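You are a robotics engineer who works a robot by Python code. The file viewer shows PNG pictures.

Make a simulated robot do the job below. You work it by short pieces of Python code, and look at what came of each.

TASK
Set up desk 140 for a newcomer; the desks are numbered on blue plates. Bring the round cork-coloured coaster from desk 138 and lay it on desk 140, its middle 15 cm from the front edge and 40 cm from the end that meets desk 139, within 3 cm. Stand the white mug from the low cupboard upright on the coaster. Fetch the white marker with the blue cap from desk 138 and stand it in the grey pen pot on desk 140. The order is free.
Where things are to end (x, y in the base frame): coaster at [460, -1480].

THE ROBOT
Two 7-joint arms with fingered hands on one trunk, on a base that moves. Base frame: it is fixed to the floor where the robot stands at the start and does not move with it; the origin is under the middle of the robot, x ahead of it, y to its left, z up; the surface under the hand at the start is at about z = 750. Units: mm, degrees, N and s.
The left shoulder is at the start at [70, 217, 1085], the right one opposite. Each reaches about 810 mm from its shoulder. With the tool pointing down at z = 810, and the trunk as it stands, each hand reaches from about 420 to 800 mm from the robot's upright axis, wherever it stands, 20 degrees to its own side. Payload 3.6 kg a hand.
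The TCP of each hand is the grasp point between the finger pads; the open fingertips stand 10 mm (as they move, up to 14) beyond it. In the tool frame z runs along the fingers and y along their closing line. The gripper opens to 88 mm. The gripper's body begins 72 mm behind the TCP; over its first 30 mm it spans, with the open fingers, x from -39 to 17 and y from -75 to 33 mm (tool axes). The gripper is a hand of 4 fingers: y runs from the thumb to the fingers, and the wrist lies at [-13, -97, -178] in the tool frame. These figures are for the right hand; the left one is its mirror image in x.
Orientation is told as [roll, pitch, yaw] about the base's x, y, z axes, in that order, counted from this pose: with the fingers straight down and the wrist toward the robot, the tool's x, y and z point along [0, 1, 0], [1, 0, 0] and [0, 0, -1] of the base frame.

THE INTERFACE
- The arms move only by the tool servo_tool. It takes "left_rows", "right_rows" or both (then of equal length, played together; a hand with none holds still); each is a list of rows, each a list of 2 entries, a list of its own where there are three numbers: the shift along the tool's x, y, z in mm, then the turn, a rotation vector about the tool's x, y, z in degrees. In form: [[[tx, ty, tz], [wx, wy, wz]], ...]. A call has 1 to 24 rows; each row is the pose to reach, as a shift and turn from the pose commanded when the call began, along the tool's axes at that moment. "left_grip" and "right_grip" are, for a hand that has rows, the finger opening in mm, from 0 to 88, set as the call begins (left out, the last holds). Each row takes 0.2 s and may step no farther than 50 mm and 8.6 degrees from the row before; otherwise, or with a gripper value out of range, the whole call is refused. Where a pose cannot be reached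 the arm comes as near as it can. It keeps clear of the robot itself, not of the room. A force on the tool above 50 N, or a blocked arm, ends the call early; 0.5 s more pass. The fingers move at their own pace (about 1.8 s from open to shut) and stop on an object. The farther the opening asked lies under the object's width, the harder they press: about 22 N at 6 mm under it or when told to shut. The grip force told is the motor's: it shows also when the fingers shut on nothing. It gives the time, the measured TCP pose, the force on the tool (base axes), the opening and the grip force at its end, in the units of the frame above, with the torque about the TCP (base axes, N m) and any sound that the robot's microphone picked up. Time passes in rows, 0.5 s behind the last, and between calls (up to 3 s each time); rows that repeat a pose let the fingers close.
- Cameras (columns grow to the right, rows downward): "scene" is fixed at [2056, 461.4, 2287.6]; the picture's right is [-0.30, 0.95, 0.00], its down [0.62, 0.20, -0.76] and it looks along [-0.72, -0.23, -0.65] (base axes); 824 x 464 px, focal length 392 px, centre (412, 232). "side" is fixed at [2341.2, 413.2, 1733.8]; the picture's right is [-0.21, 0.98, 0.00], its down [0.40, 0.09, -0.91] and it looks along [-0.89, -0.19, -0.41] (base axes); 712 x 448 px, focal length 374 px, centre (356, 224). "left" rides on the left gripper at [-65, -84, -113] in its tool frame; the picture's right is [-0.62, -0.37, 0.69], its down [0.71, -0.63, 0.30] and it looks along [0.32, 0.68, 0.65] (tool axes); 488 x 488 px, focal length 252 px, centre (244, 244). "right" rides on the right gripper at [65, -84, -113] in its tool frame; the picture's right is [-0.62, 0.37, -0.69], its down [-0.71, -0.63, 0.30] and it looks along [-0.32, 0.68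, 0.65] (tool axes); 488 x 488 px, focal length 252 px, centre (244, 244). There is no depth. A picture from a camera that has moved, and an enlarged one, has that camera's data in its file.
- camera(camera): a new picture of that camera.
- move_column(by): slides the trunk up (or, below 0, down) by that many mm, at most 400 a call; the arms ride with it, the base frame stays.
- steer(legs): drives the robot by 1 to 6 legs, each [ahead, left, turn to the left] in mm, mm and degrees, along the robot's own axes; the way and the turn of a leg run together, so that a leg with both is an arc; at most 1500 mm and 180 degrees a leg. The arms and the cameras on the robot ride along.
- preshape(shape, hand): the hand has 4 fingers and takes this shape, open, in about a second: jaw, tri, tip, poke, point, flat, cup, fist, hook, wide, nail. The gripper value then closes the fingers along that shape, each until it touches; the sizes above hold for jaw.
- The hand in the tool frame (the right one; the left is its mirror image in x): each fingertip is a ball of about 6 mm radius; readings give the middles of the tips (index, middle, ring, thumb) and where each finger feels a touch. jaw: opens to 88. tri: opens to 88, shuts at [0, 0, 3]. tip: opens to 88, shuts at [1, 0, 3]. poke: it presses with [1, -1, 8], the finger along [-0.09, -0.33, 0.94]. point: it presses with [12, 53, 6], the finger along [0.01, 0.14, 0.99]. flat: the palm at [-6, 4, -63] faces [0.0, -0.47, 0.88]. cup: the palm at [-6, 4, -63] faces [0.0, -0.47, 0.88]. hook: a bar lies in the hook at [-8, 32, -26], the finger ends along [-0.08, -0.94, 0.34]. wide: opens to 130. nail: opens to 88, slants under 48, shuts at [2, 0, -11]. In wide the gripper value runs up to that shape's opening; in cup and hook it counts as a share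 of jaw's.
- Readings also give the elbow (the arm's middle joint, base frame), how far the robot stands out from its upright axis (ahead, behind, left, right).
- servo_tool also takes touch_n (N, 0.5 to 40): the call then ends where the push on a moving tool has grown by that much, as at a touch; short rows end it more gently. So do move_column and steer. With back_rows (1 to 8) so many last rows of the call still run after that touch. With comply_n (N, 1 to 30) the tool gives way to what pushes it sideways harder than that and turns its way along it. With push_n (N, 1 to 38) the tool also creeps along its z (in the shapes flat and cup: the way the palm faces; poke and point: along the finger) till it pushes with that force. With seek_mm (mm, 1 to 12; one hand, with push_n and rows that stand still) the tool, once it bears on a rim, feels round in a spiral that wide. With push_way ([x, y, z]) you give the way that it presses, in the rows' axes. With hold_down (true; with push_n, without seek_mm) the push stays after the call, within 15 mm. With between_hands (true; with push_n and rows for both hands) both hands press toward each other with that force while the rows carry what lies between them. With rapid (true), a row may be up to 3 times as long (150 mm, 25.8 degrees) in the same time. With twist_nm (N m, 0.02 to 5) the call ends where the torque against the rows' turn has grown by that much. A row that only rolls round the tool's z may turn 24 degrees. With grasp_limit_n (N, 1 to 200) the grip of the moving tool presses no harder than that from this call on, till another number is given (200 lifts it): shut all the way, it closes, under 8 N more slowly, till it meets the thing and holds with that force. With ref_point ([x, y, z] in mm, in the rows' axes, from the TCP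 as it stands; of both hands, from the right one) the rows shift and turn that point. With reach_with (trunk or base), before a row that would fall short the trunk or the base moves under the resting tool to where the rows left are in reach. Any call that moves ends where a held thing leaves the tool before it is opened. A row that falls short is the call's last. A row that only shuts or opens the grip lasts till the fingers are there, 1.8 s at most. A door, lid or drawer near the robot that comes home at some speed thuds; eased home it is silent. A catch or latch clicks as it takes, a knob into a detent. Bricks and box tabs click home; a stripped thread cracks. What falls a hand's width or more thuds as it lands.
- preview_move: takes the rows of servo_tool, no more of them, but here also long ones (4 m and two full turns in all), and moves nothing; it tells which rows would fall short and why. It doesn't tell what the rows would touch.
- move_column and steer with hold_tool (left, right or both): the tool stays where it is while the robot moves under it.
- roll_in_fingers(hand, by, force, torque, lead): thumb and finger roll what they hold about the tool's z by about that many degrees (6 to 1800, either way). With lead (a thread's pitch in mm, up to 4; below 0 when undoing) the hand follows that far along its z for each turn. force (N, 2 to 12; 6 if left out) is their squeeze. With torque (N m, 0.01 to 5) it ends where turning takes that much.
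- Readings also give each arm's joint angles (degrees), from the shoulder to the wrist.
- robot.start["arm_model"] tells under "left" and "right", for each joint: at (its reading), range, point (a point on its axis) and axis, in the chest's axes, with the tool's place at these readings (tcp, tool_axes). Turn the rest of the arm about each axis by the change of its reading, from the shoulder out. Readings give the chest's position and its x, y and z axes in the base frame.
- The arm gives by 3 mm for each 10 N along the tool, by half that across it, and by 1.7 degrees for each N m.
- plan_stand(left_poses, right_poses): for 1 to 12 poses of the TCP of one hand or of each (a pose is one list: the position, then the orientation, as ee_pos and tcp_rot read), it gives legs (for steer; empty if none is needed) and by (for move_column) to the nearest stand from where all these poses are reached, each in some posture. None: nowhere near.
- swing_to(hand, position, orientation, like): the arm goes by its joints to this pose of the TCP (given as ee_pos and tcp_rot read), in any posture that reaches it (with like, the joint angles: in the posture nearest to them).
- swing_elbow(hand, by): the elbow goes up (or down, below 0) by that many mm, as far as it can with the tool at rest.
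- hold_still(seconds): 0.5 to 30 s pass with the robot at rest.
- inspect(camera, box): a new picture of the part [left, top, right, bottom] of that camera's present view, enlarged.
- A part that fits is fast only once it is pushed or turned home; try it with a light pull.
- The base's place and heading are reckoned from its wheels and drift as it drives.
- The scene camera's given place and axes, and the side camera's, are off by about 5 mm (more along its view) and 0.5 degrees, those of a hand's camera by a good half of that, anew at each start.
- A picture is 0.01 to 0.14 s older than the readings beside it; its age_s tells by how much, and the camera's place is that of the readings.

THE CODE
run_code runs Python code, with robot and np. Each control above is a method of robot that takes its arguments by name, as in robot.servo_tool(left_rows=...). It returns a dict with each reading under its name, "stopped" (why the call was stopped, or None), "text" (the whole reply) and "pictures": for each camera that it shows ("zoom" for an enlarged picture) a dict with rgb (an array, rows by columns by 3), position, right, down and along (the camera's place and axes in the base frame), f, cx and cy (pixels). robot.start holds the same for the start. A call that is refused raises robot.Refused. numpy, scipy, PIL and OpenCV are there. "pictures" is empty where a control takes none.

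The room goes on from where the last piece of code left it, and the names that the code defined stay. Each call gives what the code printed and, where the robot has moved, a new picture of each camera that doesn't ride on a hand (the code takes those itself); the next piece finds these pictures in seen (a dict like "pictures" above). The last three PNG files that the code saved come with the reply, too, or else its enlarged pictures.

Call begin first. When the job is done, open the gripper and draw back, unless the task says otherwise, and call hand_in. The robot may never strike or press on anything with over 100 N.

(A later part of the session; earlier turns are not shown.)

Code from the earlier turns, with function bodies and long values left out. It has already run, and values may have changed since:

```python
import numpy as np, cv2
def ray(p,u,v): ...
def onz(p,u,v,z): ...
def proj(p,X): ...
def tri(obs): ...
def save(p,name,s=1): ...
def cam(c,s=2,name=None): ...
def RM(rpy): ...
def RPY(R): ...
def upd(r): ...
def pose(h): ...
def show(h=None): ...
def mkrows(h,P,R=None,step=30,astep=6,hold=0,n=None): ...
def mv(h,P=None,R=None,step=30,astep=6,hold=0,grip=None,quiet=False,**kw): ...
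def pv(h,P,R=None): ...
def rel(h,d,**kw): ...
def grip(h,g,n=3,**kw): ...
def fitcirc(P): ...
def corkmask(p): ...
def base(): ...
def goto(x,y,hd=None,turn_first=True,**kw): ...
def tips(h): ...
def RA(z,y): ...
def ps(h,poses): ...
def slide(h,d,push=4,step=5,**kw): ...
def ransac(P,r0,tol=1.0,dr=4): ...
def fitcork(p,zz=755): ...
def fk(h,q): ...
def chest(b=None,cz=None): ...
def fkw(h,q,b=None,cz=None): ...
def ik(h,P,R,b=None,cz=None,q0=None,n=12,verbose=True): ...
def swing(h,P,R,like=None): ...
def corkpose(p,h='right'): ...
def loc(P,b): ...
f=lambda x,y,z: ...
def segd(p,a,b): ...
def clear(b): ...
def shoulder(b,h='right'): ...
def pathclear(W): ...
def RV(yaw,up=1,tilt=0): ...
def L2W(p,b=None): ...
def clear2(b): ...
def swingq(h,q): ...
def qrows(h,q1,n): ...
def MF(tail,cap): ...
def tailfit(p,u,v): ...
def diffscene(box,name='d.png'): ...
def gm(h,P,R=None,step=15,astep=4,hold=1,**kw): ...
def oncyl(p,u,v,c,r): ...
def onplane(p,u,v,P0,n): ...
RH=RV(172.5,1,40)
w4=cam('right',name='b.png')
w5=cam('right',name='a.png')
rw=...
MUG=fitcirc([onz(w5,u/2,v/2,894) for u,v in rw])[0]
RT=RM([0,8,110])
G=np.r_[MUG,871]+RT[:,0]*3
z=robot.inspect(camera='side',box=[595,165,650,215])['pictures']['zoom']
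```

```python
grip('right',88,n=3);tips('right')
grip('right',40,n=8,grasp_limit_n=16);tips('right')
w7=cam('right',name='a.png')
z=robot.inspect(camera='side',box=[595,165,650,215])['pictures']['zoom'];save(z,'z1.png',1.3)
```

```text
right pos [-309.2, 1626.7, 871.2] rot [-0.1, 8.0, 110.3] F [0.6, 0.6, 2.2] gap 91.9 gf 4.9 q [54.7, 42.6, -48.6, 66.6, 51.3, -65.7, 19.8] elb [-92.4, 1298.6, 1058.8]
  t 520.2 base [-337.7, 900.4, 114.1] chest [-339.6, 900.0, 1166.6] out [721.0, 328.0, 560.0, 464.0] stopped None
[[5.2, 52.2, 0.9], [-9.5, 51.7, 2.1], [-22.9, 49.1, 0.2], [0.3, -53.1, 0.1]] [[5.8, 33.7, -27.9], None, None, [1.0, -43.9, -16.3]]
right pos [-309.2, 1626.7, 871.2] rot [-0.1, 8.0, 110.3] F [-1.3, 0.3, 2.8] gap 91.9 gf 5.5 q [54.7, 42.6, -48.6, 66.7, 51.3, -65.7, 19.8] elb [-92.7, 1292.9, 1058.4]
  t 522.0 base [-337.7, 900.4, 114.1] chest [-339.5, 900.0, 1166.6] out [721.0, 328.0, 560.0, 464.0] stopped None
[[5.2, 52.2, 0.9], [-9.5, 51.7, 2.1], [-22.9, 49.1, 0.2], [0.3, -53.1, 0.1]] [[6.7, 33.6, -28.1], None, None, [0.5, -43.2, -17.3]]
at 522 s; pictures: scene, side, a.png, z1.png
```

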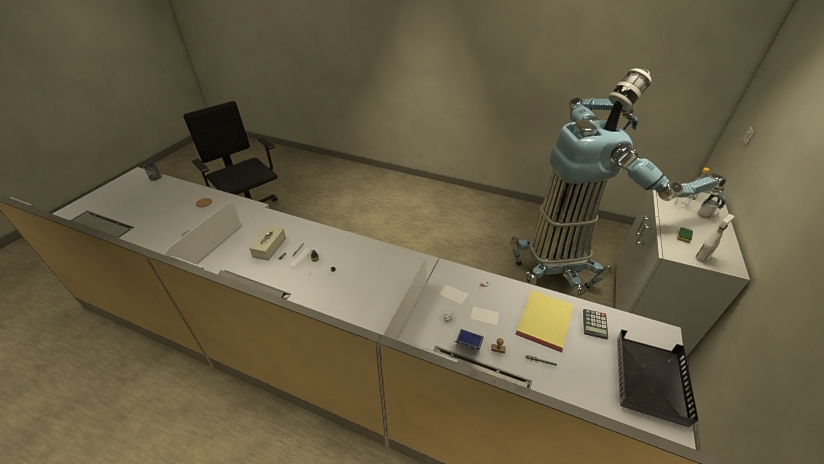

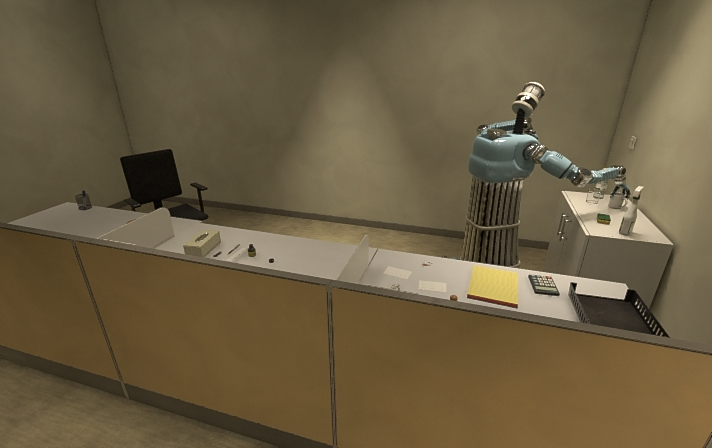

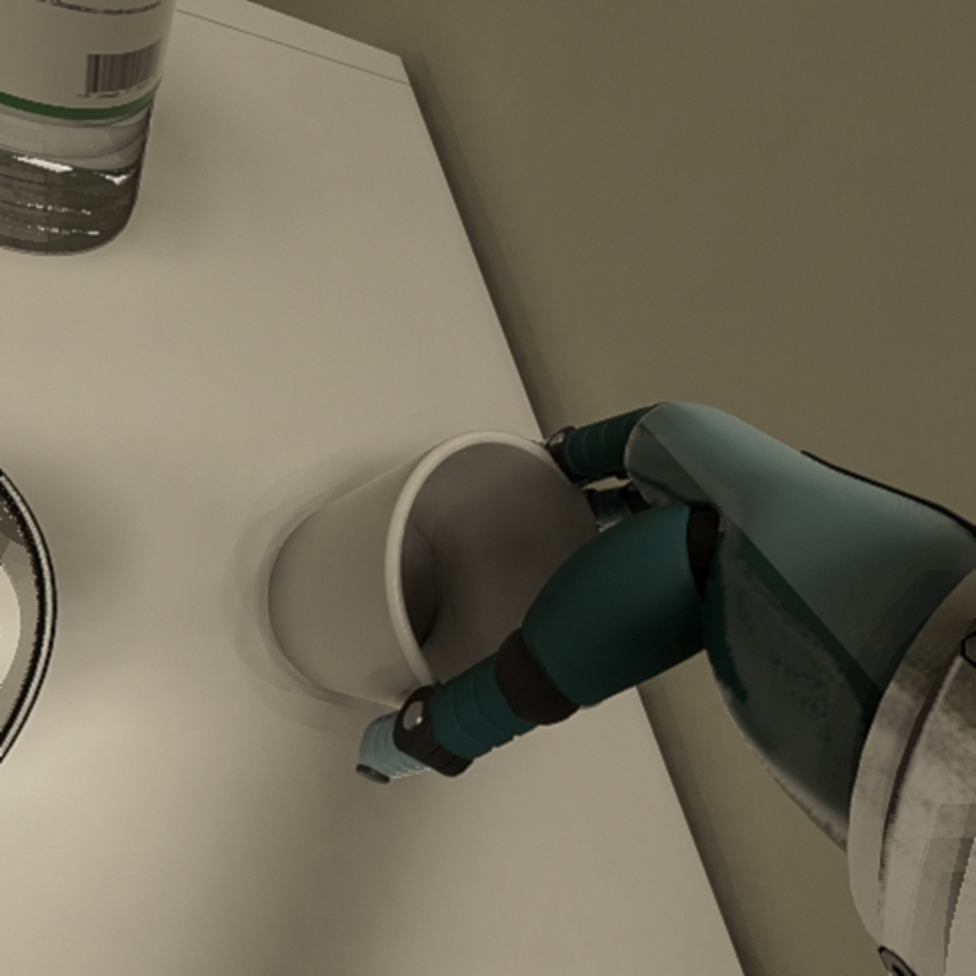

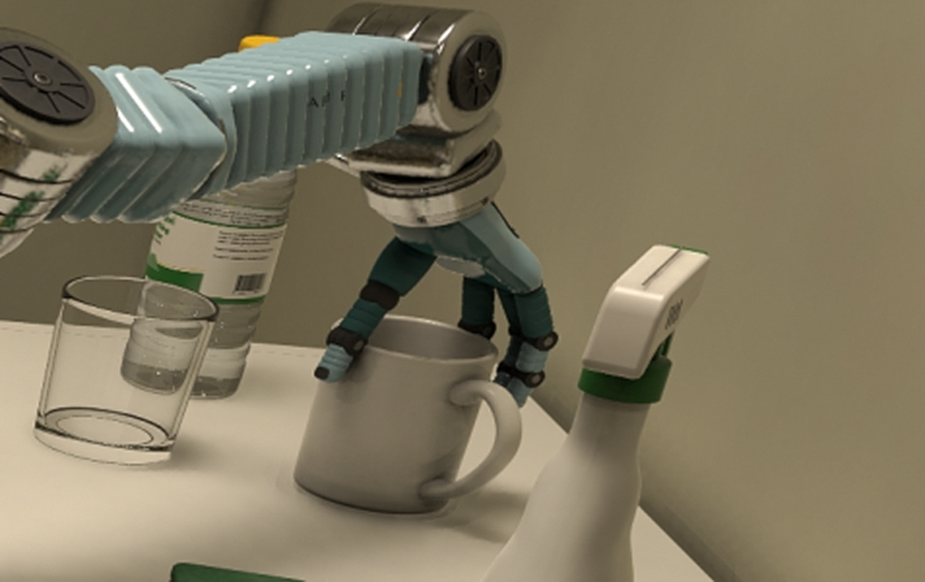

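```python
grip('right',104,n=4,grasp_limit_n=200)
gm('right',G+[0,0,75],RT,step=6)
upd(robot.preshape(shape='jaw',hand='right'));grip('right',32,n=4);tips('right')
RT=RM([0,10,110]);ey=np.array([np.cos(np.radians(110)),np.sin(np.radians(110)),0])
W0=np.r_[MUG,935]+ey*37.5+RT[:,0]*3
gm('right',W0,RT,step=8,hold=2)
w8=cam('right',name='a.png')
```

```text
right pos [-308.5, 1627.9, 871.2] rot [-0.1, 8.1, 110.3] F [0.2, 0.4, -0.3] gap 104.0 gf 0.1 q [54.6, 42.6, -48.7, 66.6, 51.3, -65.7, 19.8] elb [-94.9, 1295.1, 1059.7]
  t 524.4 base [-337.7, 900.4, 114.1] chest [-339.5, 900.4, 1166.6] out [725.0, 328.0, 559.0, 464.0] stopped None
right pos [-310.6, 1628.2, 944.8] rot [0.0, 8.1, 109.7] F [-0.5, 0.1, -0.6] gap 104.0 gf 0.0 q [60.5, 43.7, -46.3, 70.1, 52.4, -74.9, 20.1] elb [-91.0, 1304.8, 1078.7]
  t 527.4 base [-337.7, 900.4, 114.1] chest [-339.5, 900.3, 1166.6] out [726.0, 328.0, 560.0, 469.0] stopped None
right pos [-310.5, 1628.2, 944.7] rot [0.0, 8.1, 109.7] F [1.2, 0.4, 0.1] gap 33.1 gf 0.0 q [60.5, 43.7, -46.3, 70.1, 52.4, -74.9, 20.1] elb [-91.0, 1304.8, 1078.7]
  t 530.5 base [-337.7, 900.4, 114.1] chest [-339.5, 900.3, 1166.6] out [708.0, 328.0, 559.0, 469.0] stopped None
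[[5.6, 22.2, 3.7], [-8.5, 21.9, 3.7], [-22.7, 22.2, 0.4], [0.1, -23.1, 2.5]] None
right pos [-324.2, 1662.2, 934.4] rot [0.2, 9.6, 109.7] F [0.5, 0.4, -0.7] gap 33.1 gf 0.1 q [67.0, 33.9, -47.6, 51.1, 51.2, -72.0, 12.5] elb [-141.9, 1318.7, 1090.3]
  t 532.1 base [-337.7, 900.4, 114.1] chest [-339.1, 900.1, 1166.6] out [745.0, 328.0, 559.0, 429.0] stopped None
at 532 s; pictures: scene, side, a.png
```

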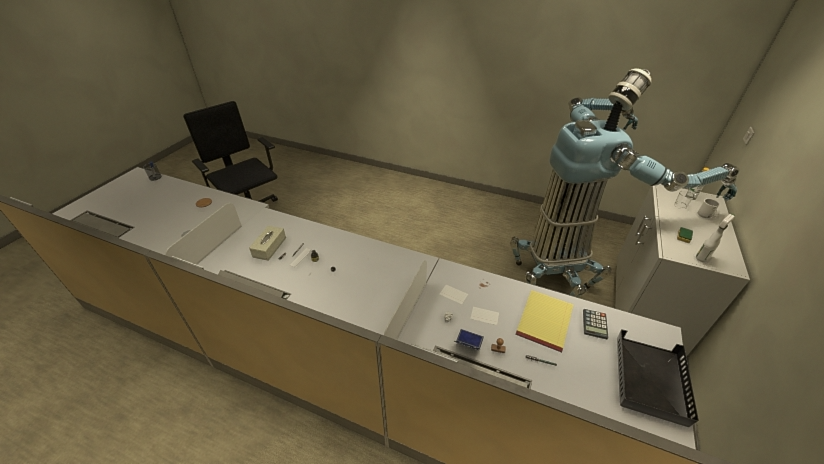

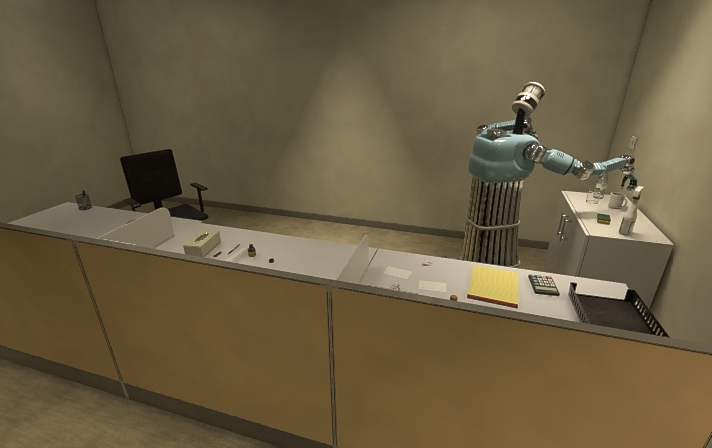

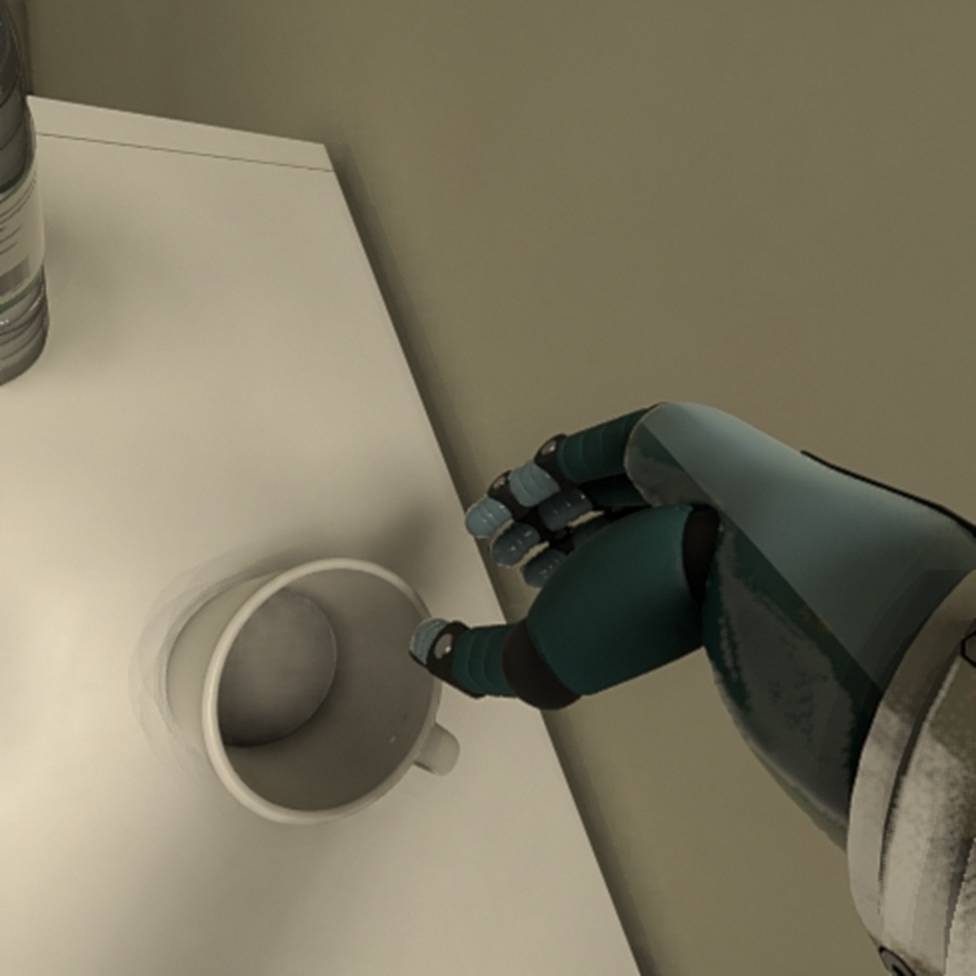

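```python
rw=[(201,710),(212,655),(245,602),(290,570),(340,559),(395,575),(425,605),(438,715),(405,775),(360,810),(300,825),(250,810),(215,765)]
for zz in [890,894]:print(zz,fitcirc([onz(w8,u/2,v/2,zz) for u,v in rw]))
MUG=fitcirc([onz(w8,u/2,v/2,892) for u,v in rw])[0]
W=np.r_[MUG,866]+ey*38.5+RT[:,0]*2.5
gm('right',W+[0,0,42],RT,step=6,hold=2)
gm('right',W,RT,step=3,hold=2,touch_n=2.5);tips('right')
grip('right',14,n=3);tips('right')
grip('right',0,n=6,grasp_limit_n=24);tips('right')
w9=cam('right',name='a.png')
z=robot.inspect(camera='side',box=[595,165,650,215])['pictures']['zoom'];save(z,'z1.png',1.3)
```

```text
890 (array([-306.4, 1628.2]), np.float64(40.63396987027578), np.float64(0.26573880622366625))
894 (array([-307.7, 1627. ]), np.float64(39.67392332875896), np.float64(0.259460275657262))
right pos [-323.3, 1663.7, 909.3] rot [-0.3, 10.0, 110.2] F [0.3, 0.3, 0.4] gap 33.1 gf 0.0 q [65.7, 32.6, -47.9, 48.3, 50.8, -69.5, 10.9] elb [-146.9, 1317.7, 1085.5]
  t 533.6 base [-337.7, 900.4, 114.1] chest [-339.5, 900.3, 1166.6] out [746.0, 328.0, 559.0, 423.0] stopped None
right pos [-319.9, 1661.8, 863.7] rot [0.2, 10.1, 110.3] F [-0.4, -0.6, -0.8] gap 33.1 gf 0.0 q [62.3, 31.0, -47.5, 44.6, 50.6, -64.1, 9.4] elb [-153.4, 1312.9, 1068.1]
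  t 537.2 base [-337.7, 900.4, 114.1] chest [-339.6, 900.3, 1166.6] out [744.0, 328.0, 560.0, 417.0] stopped None
[[5.6, 22.2, 3.7], [-8.5, 21.9, 3.7], [-22.7, 22.2, 0.4], [0.1, -23.1, 2.5]] None
right pos [-319.8, 1662.0, 864.0] rot [0.2, 10.1, 110.3] F [0.6, 1.0, 0.2] gap 12.9 gf 0.0 q [62.3, 31.1, -47.5, 44.6, 50.6, -64.1, 9.4] elb [-153.4, 1312.9, 1068.1]
  t 539.1 base [-337.7, 900.4, 114.1] chest [-339.5, 900.4, 1166.6] out [738.0, 328.0, 559.0, 417.0] stopped None
[[5.0, 12.8, 3.7], [-8.3, 13.3, 2.6], [-23.8, 13.0, 0.4], [-0.2, -14.3, 2.2]] None
right pos [-319.9, 1662.2, 864.0] rot [0.3, 10.0, 110.3] F [0.0, 0.4, -0.7] gap 0.0 gf 22.2 q [62.3, 31.1, -47.5, 44.7, 50.6, -64.0, 9.4] elb [-150.7, 1310.9, 1067.1]
  t 540.9 base [-337.7, 900.4, 114.1] chest [-339.5, 900.5, 1166.6] out [736.0, 328.0, 559.0, 417.0] stopped None
[[5.5, 3.1, 4.4], [-6.6, 3.2, 3.7], [-22.9, -3.0, 0.5], [-0.6, -7.5, 2.0]] [[4.7, 0.8, 4.2], [-5.2, 0.3, 6.4], [-20.2, -6.2, -0.4], [0.9, -2.7, 2.1]]
at 541 s; pictures: scene, side, a.png, z1.png
```

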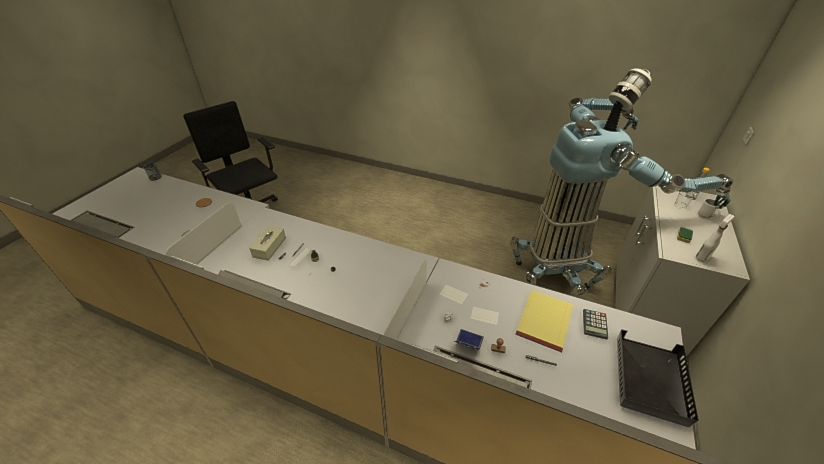

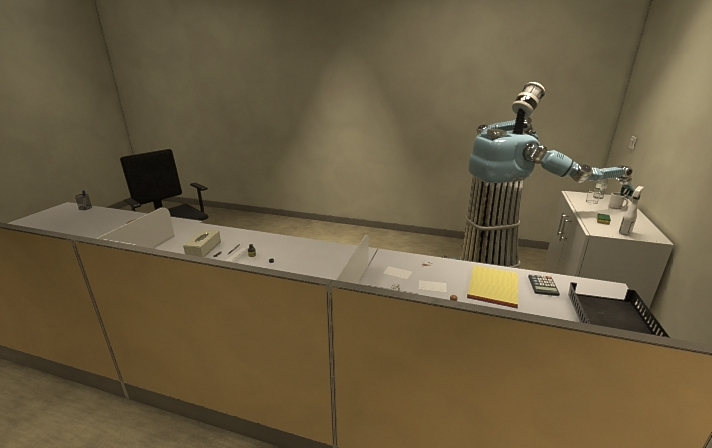

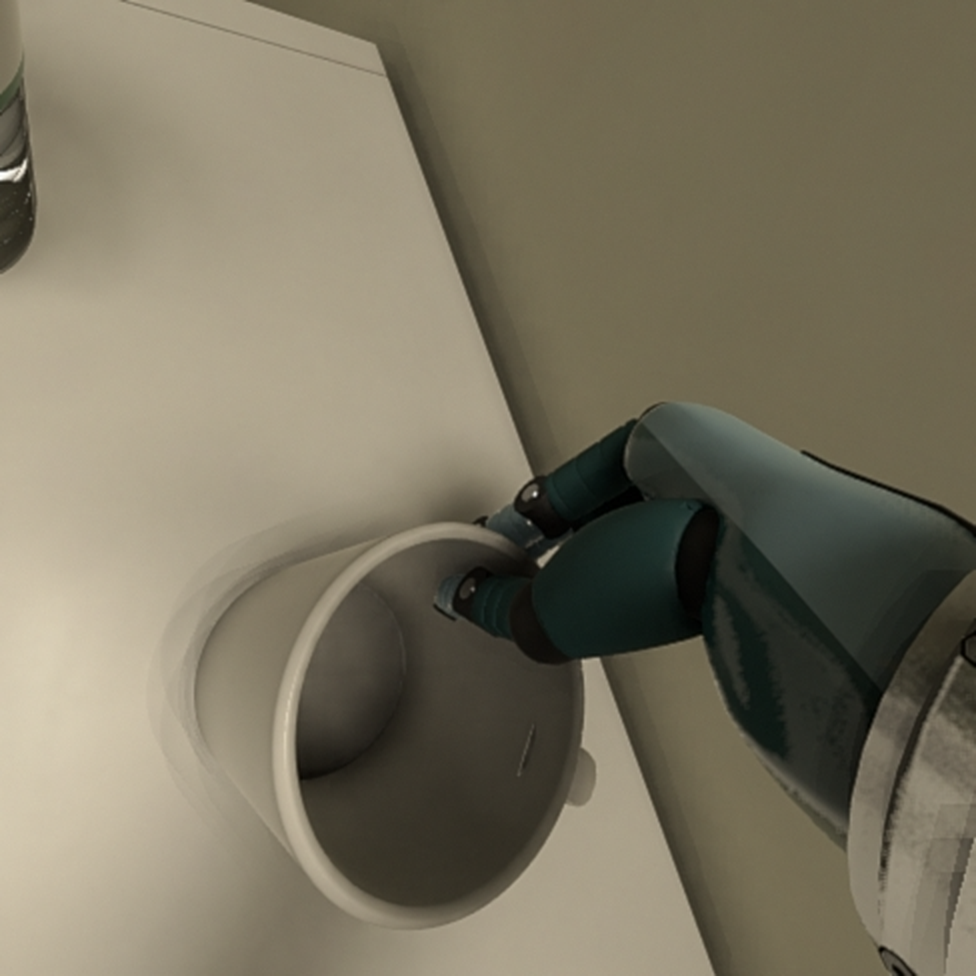

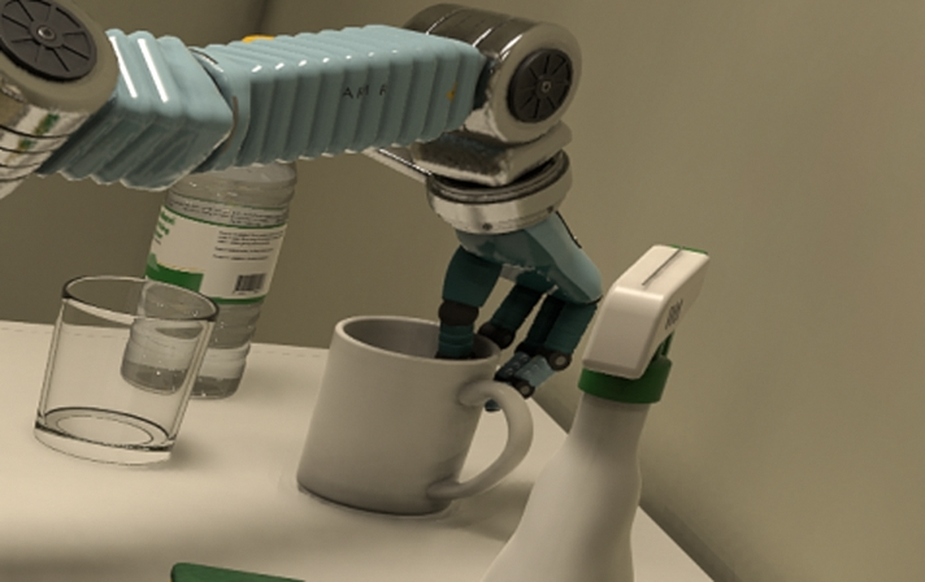

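```python
r=upd(robot.hold_still(seconds=1.5));F0=np.array(r['right_force']);print(F0,r['right_torque'])
rel('right',[0,0,25],step=3,hold=2);tips('right')
w10=cam('right',name='a.png')
r=upd(robot.hold_still(seconds=15));print(r['right_force'],r['right_torque']);tips('right')
w11=cam('right',name='b.png')
z=robot.inspect(camera='side',box=[595,160,650,210])['pictures']['zoom'];save(z,'z1.png',1.3)
```

```text
[ 0.2  0.1 -0.1] [0.08, 0.04, 0.01]
right pos [-322.0, 1664.3, 889.1] rot [0.3, 10.0, 110.4] F [0.8, -0.1, -3.9] gap 0.0 gf 21.7 q [63.9, 32.0, -46.9, 46.7, 50.5, -67.1, 9.9] elb [-148.7, 1316.9, 1075.4]
  t 544.7 base [-337.7, 900.4, 114.1] chest [-340.4, 899.8, 1167.7] out [737.0, 328.0, 559.0, 421.0] stopped None
[[4.6, 4.5, 4.6], [-7.8, 3.3, 3.3], [-23.2, -4.2, -0.5], [-0.2, -5.7, 1.8]] [[5.3, 0.9, 4.5], [-6.5, 0.0, 6.0], [-18.6, -6.8, -0.3], [0.7, -2.8, 1.5]]
[0.1, -0.1, -3.3] [0.07, 0.03, 0.0]
[[5.8, 4.2, 3.7], [-10.2, 1.8, 3.5], [-22.3, -3.6, -2.4], [-0.7, -3.6, 2.5]] [[4.9, 1.5, 4.2], [-8.7, -1.1, 4.6], [-19.5, -7.3, -2.8], [1.1, -2.2, 0.9]]
at 560 s; pictures: scene, side, a.png, b.png, z1.png
```

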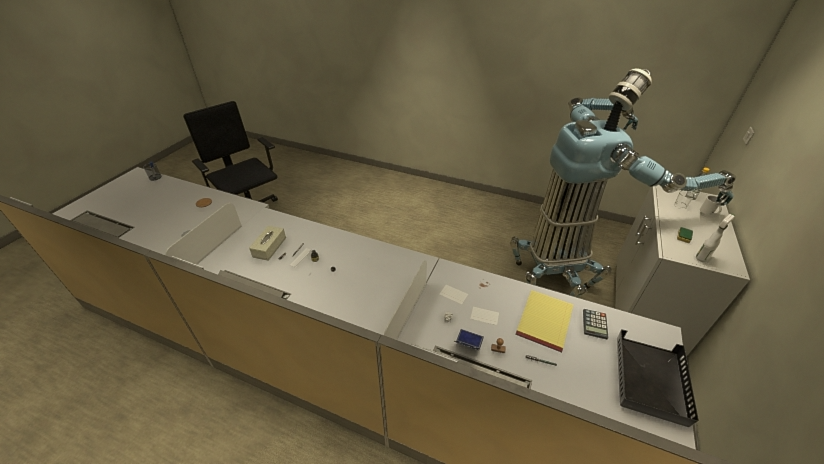

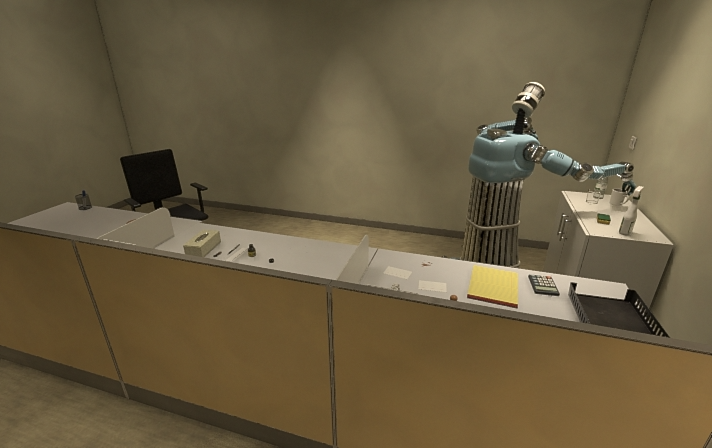

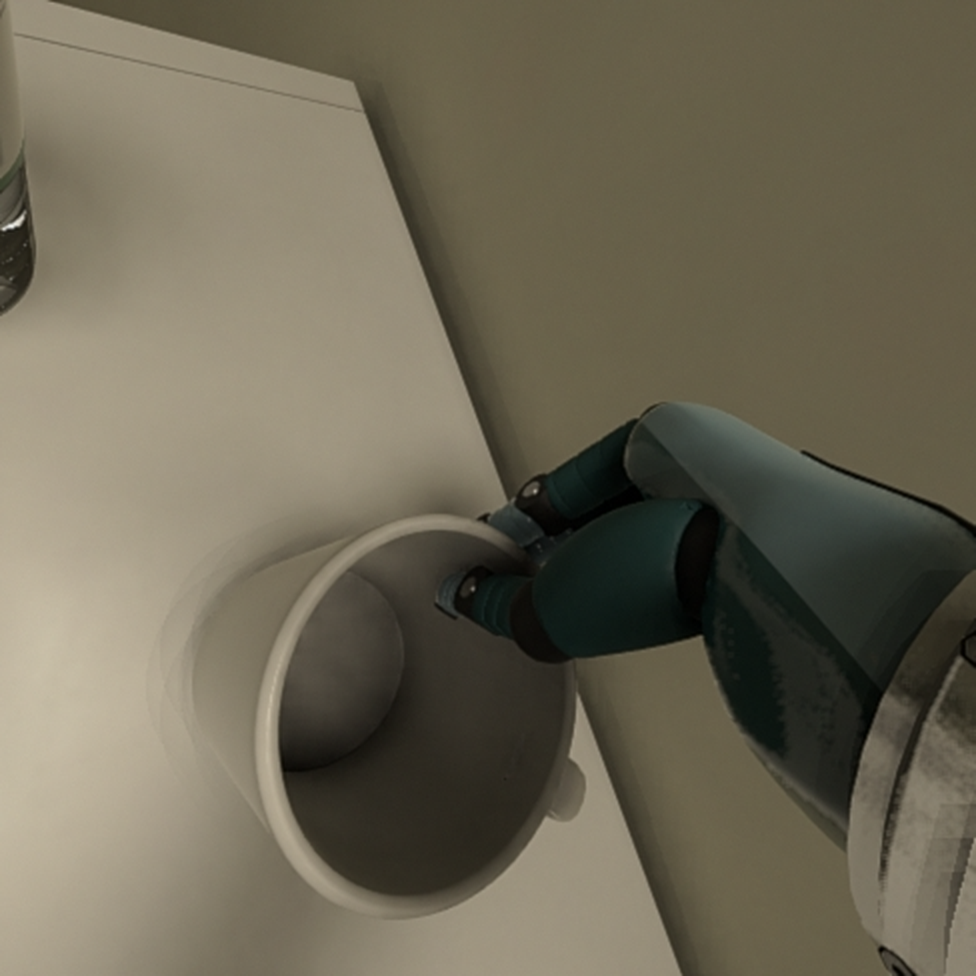

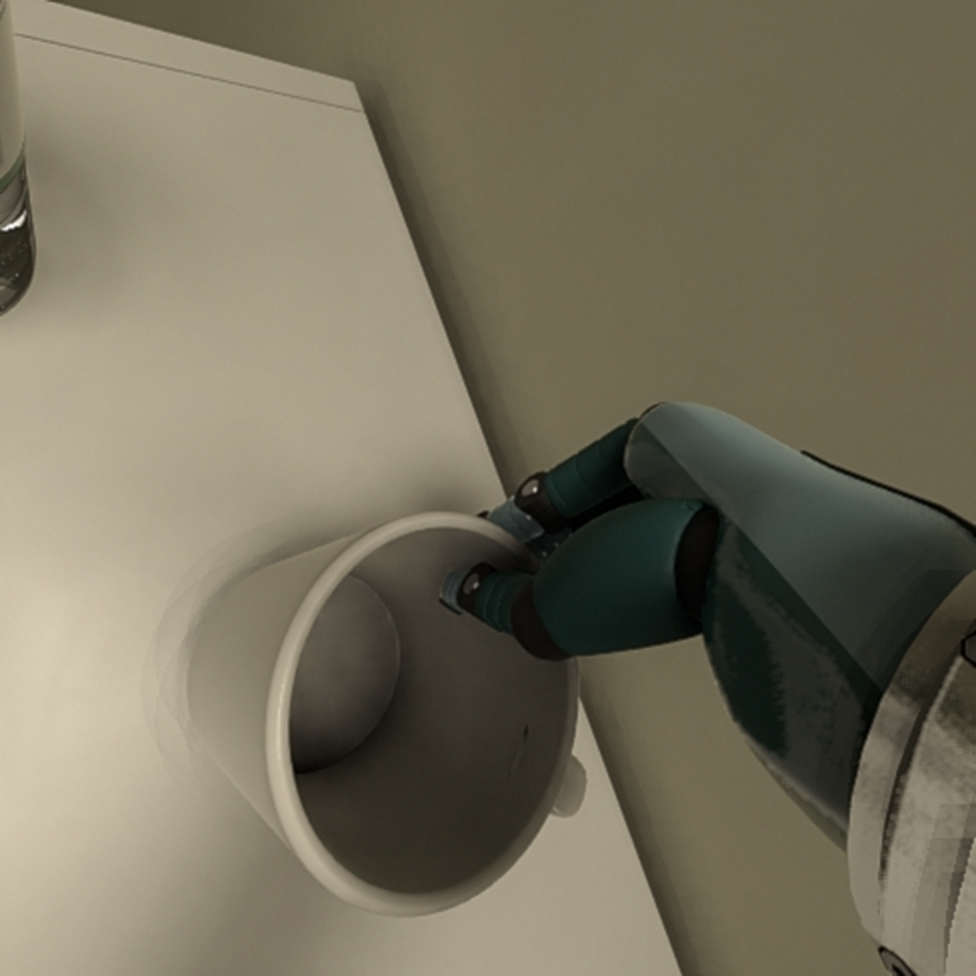

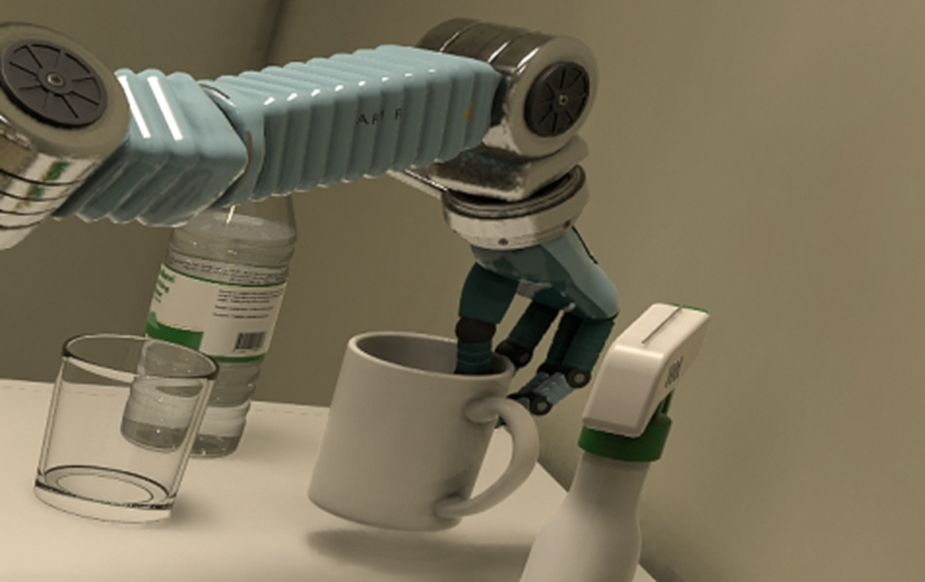

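```python
r=robot.hold_still(seconds=0.5); upd(r)
print(r['text'])
cam('right',name='r.png')
cam('left',name='l.png')
```

```text
time: 560.2
left_ee_pos: [-733.1, 1142.4, 1100.1]
left_tcp_rot: [0.1, 0.5, 127.3]
left_force: [-0.1, 0.3, 0.2]
left_mean force: [0.21, -0.11, -0.08]
left_torque: [-0.02, -0.01, -0.03]
left_finger_gap: 87.9
left_gripper_force: 0.0
left_shape: jaw
left_fingertips: [[-5.1, 48.8, 0.9], [8.7, 50.3, 2.9], [23.5, 50.1, 0.5], [-0.5, -50.2, 0.7]]
left_joint angles: [85.7, 89.4, -58.4, 143.6, 78.5, -91.5, 65.0]
left_elbow: [-831.6, 784.8, 1178.5]
right_ee_pos: [-322.0, 1664.2, 889.2]
right_tcp_rot: [0.3, 10.0, 110.4]
right_force: [0.2, 0.0, -3.3]
right_mean force: [0.16, 0.03, -3.0]
right_torque: [0.1, 0.05, -0.01]
right_finger_gap: 0.0
right_gripper_force: 22.2
right_shape: jaw
right_fingertips: [[5.8, 4.2, 3.7], [-10.2, 1.8, 3.5], [-22.3, -3.6, -2.4], [-0.7, -3.6, 2.5]]
right_touch: [[5.0, 0.4, 4.2], [-8.3, -0.9, 3.5], [-19.1, -7.9, -2.2], [0.2, -2.9, 0.8]]
right_joint angles: [63.9, 32.0, -46.9, 46.7, 50.5, -67.1, 9.9]
right_elbow: [-148.7, 1316.9, 1075.4]
trunk travel left (down, up): [-658.0, 282.0]
robot x, y, heading: [-337.7, 900.4, 114.1]
stands out: [737.0, 328.0, 559.0, 421.0]
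chest position: [-340.2, 899.6, 1167.8]
chest axes: [[-0.4124, 0.911, -0.0004], [-0.911, -0.4124, 0.0002], [0.0, 0.0005, 1.0]]
at 560 s; pictures: scene, side, r.png, l.png
```

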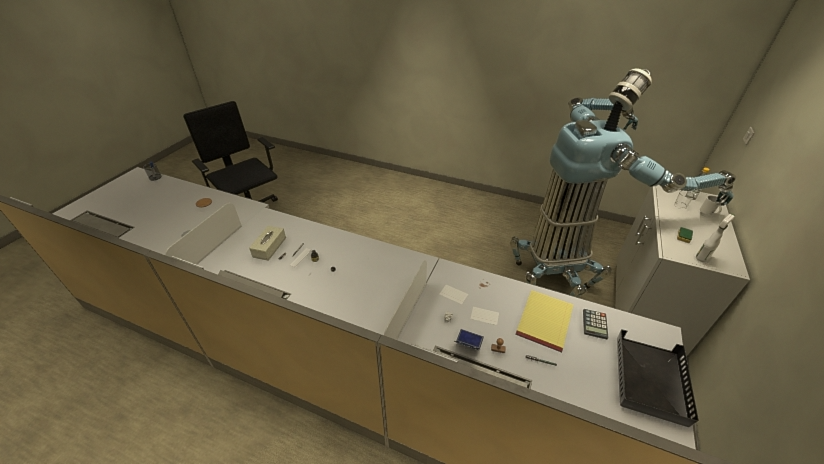

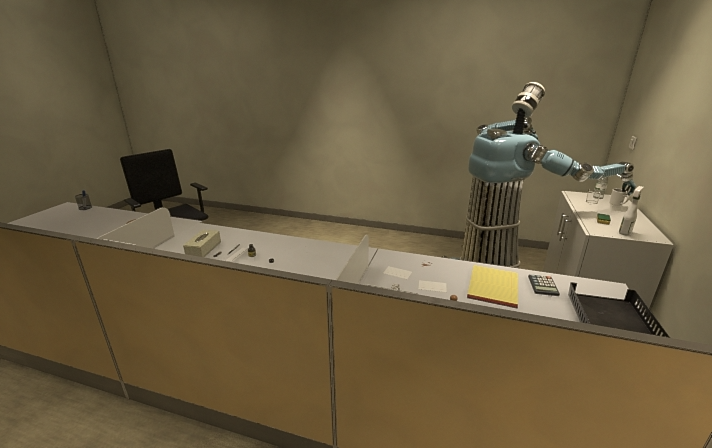

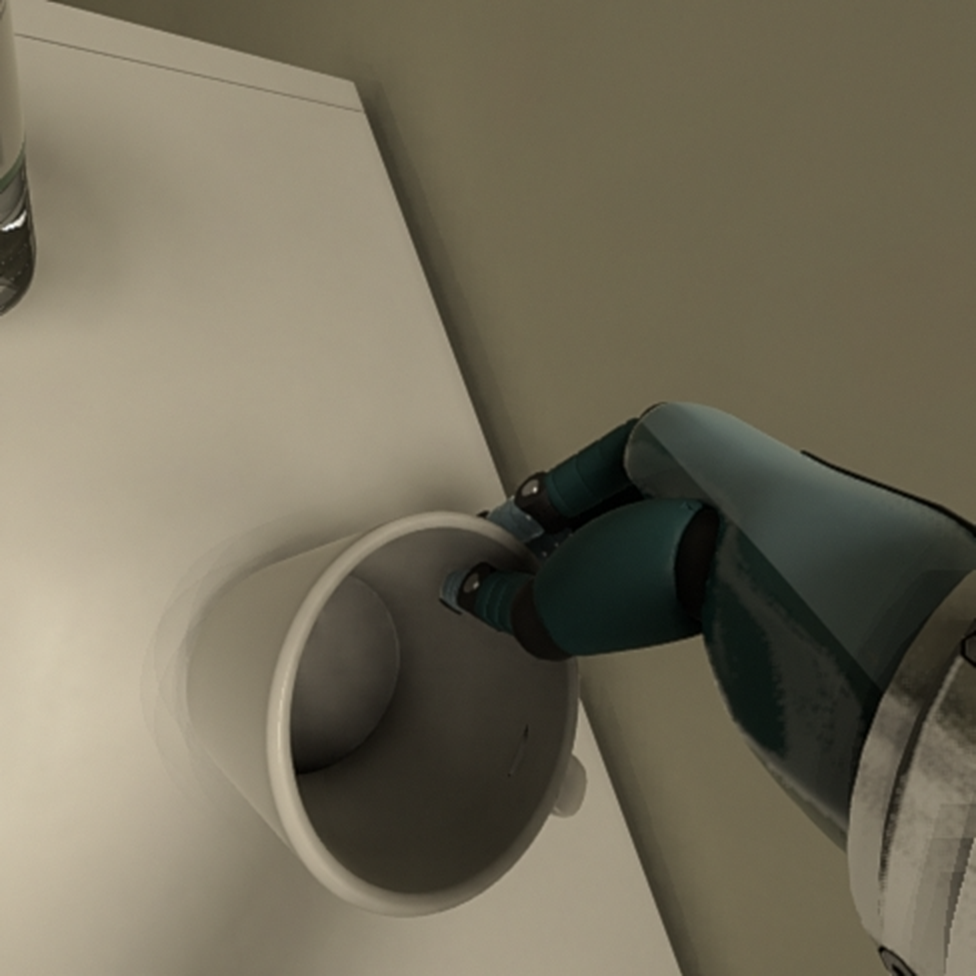

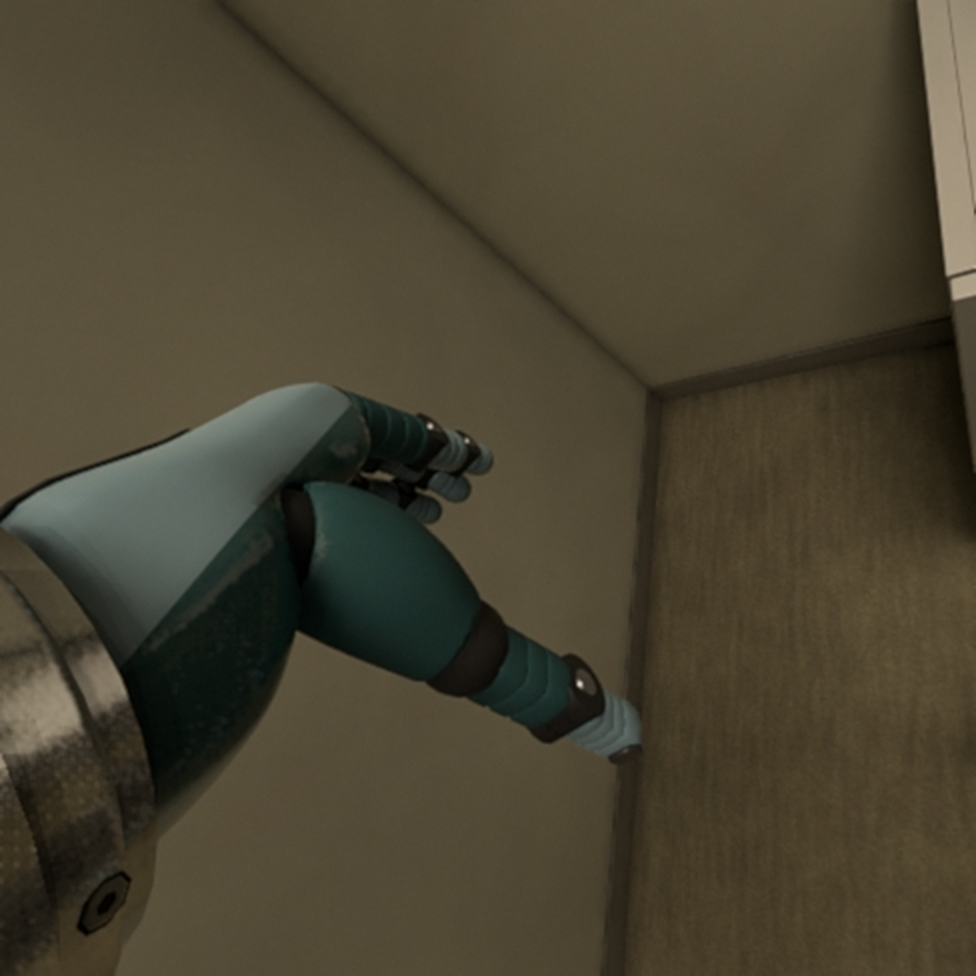

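```python
pm0=cam('right',name='r0.png')
r=upd(robot.move_column(by=120)); show('right'); tips('right')
pm1=cam('right',name='r.png')
z=robot.inspect(camera='side',box=[560,130,680,250]); save(z['pictures']['zoom'],'z.png',1)
```

```text
right pos [-320.5, 1664.2, 1008.5] rot [0.2, 10.0, 110.4] F [0.5, 0.5, -3.3] gap 0.0 gf 22.2 q [64.4, 32.7, -49.2, 47.1, 52.2, -66.5, 10.5] elb [-146.4, 1314.2, 1198.3]
  t 562.3 base [-337.7, 900.4, 114.1] chest [-338.9, 898.8, 1287.5] out [737.0, 328.0, 559.0, 423.0] stopped None
[[5.8, 4.2, 3.7], [-10.6, 1.6, 3.0], [-21.8, -4.0, -1.5], [-0.7, -3.6, 2.5]] [[5.8, 1.4, 4.3], [-8.9, -2.1, 3.4], [-19.3, -7.6, -1.9], [-0.3, -2.5, 0.7]]
at 562 s; pictures: scene, side, r0.png, r.png, z.png
```

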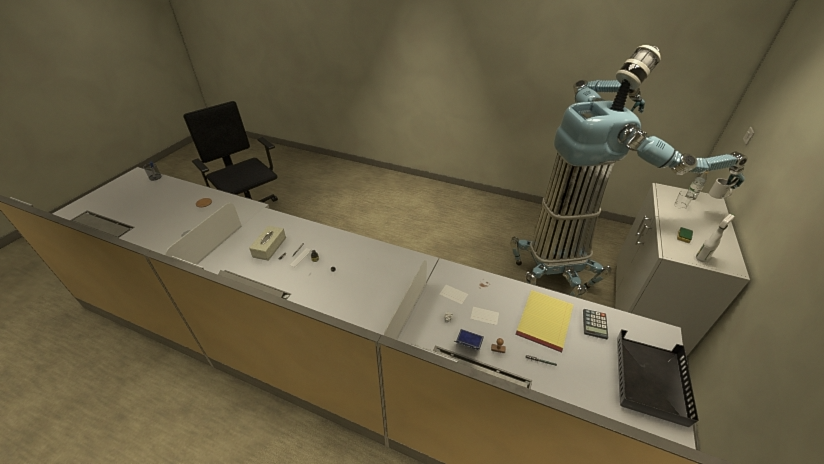

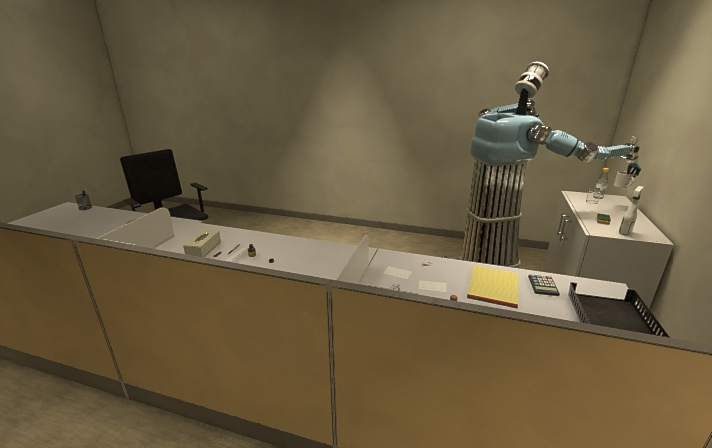

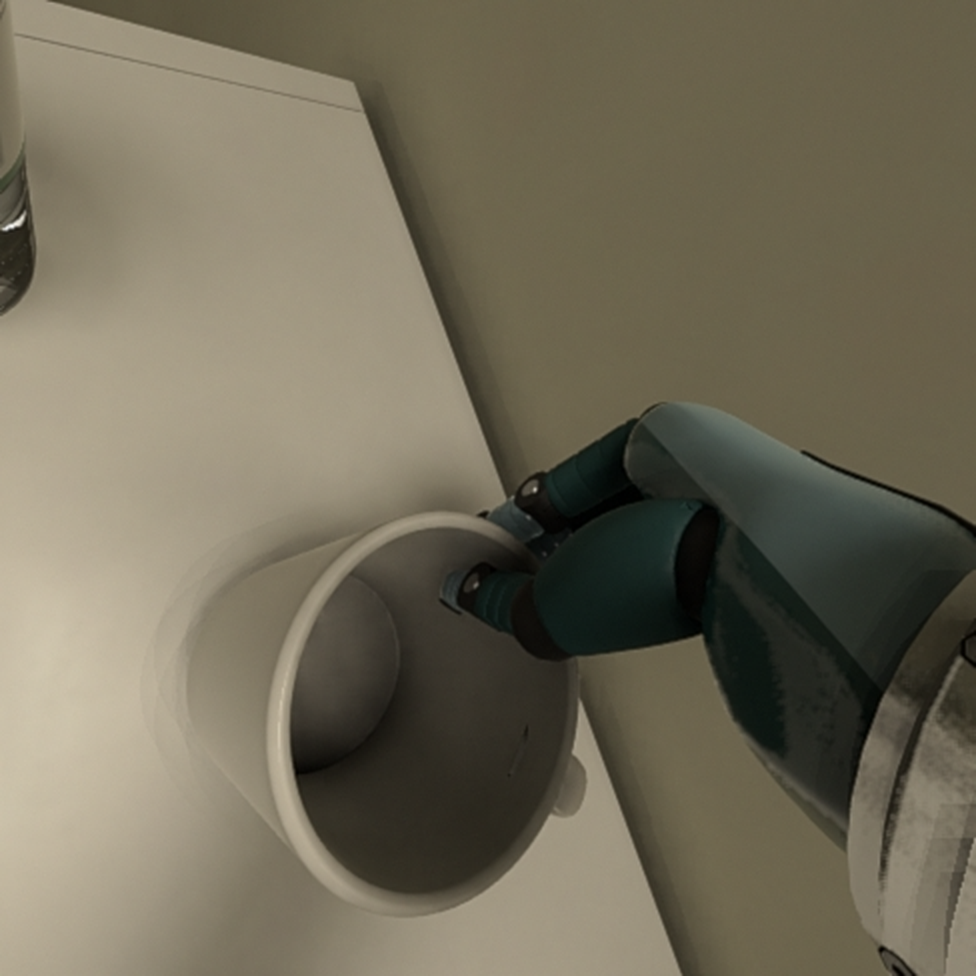

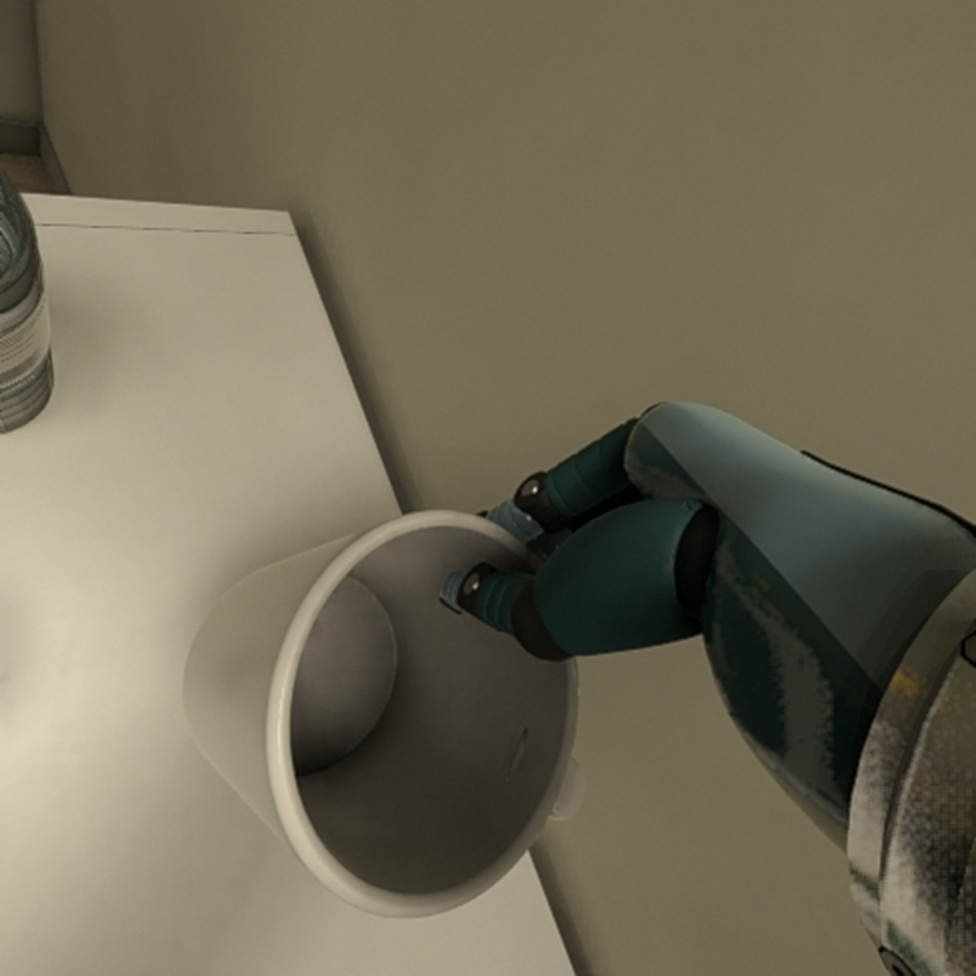

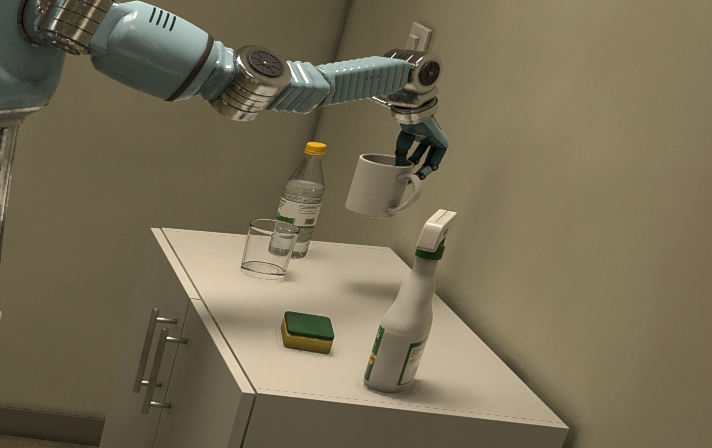

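```python
R0=RM([0,10,110])
P=pose('right')[0]
gm('right',[-310,1480,1010],R0,step=10,astep=3,hold=1)
tips('right')
pm2=cam('right',name='r.png')
```

```text
Traceback (most recent call last):
  File "code99", line 3, in <module>
    gm('right',[-310,1480,1010],R0,step=10,astep=3,hold=1)
    ~~^^^^^^^^^^^^^^^^^^^^^^^^^^^^^^^^^^^^^^^^^^^^^^^^^^^^
  File "code85", line 5, in gm
    if 'every row is in reach' not in t: raise RuntimeError(t)
                                         ^^^^^^^^^^^^^^^^^^^^^
RuntimeError: right hand would fall short: row 5, 6, 7, 8, 9, 10, 11, 12, 13, 14 (row 5: the arm is stretched; short by 11.0 mm and 6.0 degrees; no clear posture reaches the last pose from here; it does with the base 300.0 mm ahead and 0.0 to the left; with reach_with the robot looks for a place from which the rows are in reach)
right fingertips at the last pose, as now bent (base frame): [[-491.0, 1723.0, 977.0], [-493.0, 1706.0, 978.0], [-499.0, 1696.0, 983.0], [-499.0, 1718.0, 979.0]]
at 562 s; pictures: scene, side
```

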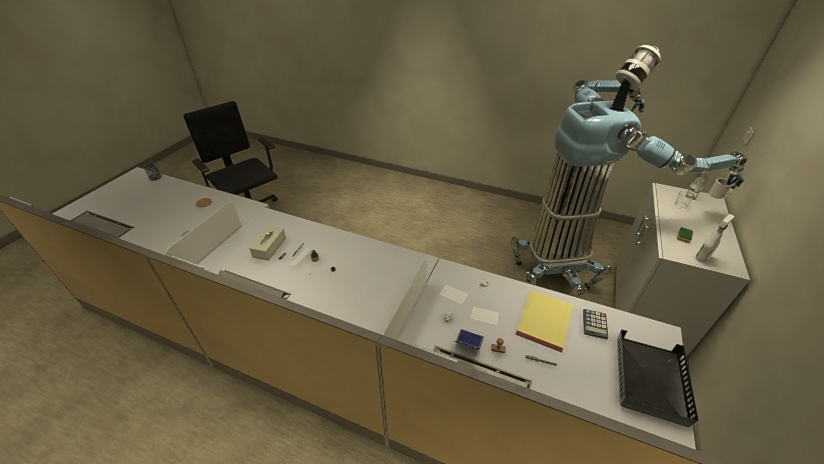

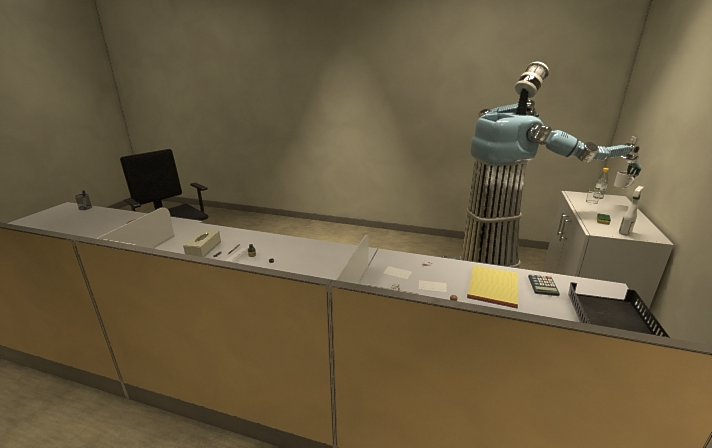

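```python
print(pose('right')); print(RM([0,10,110]))
```

```text
(array([-320.5, 1664.2, 1008.5]), array([[ 0.6, -0.7,  0.2],
       [-0.7, -0.7, -0. ],
       [ 0.2, -0.1, -1. ]]))
[[ 0.6 -0.7  0.2]
 [-0.8 -0.7 -0. ]
 [ 0.2 -0.1 -1. ]]
at 562 s; pictures: none, as the robot has not moved
```

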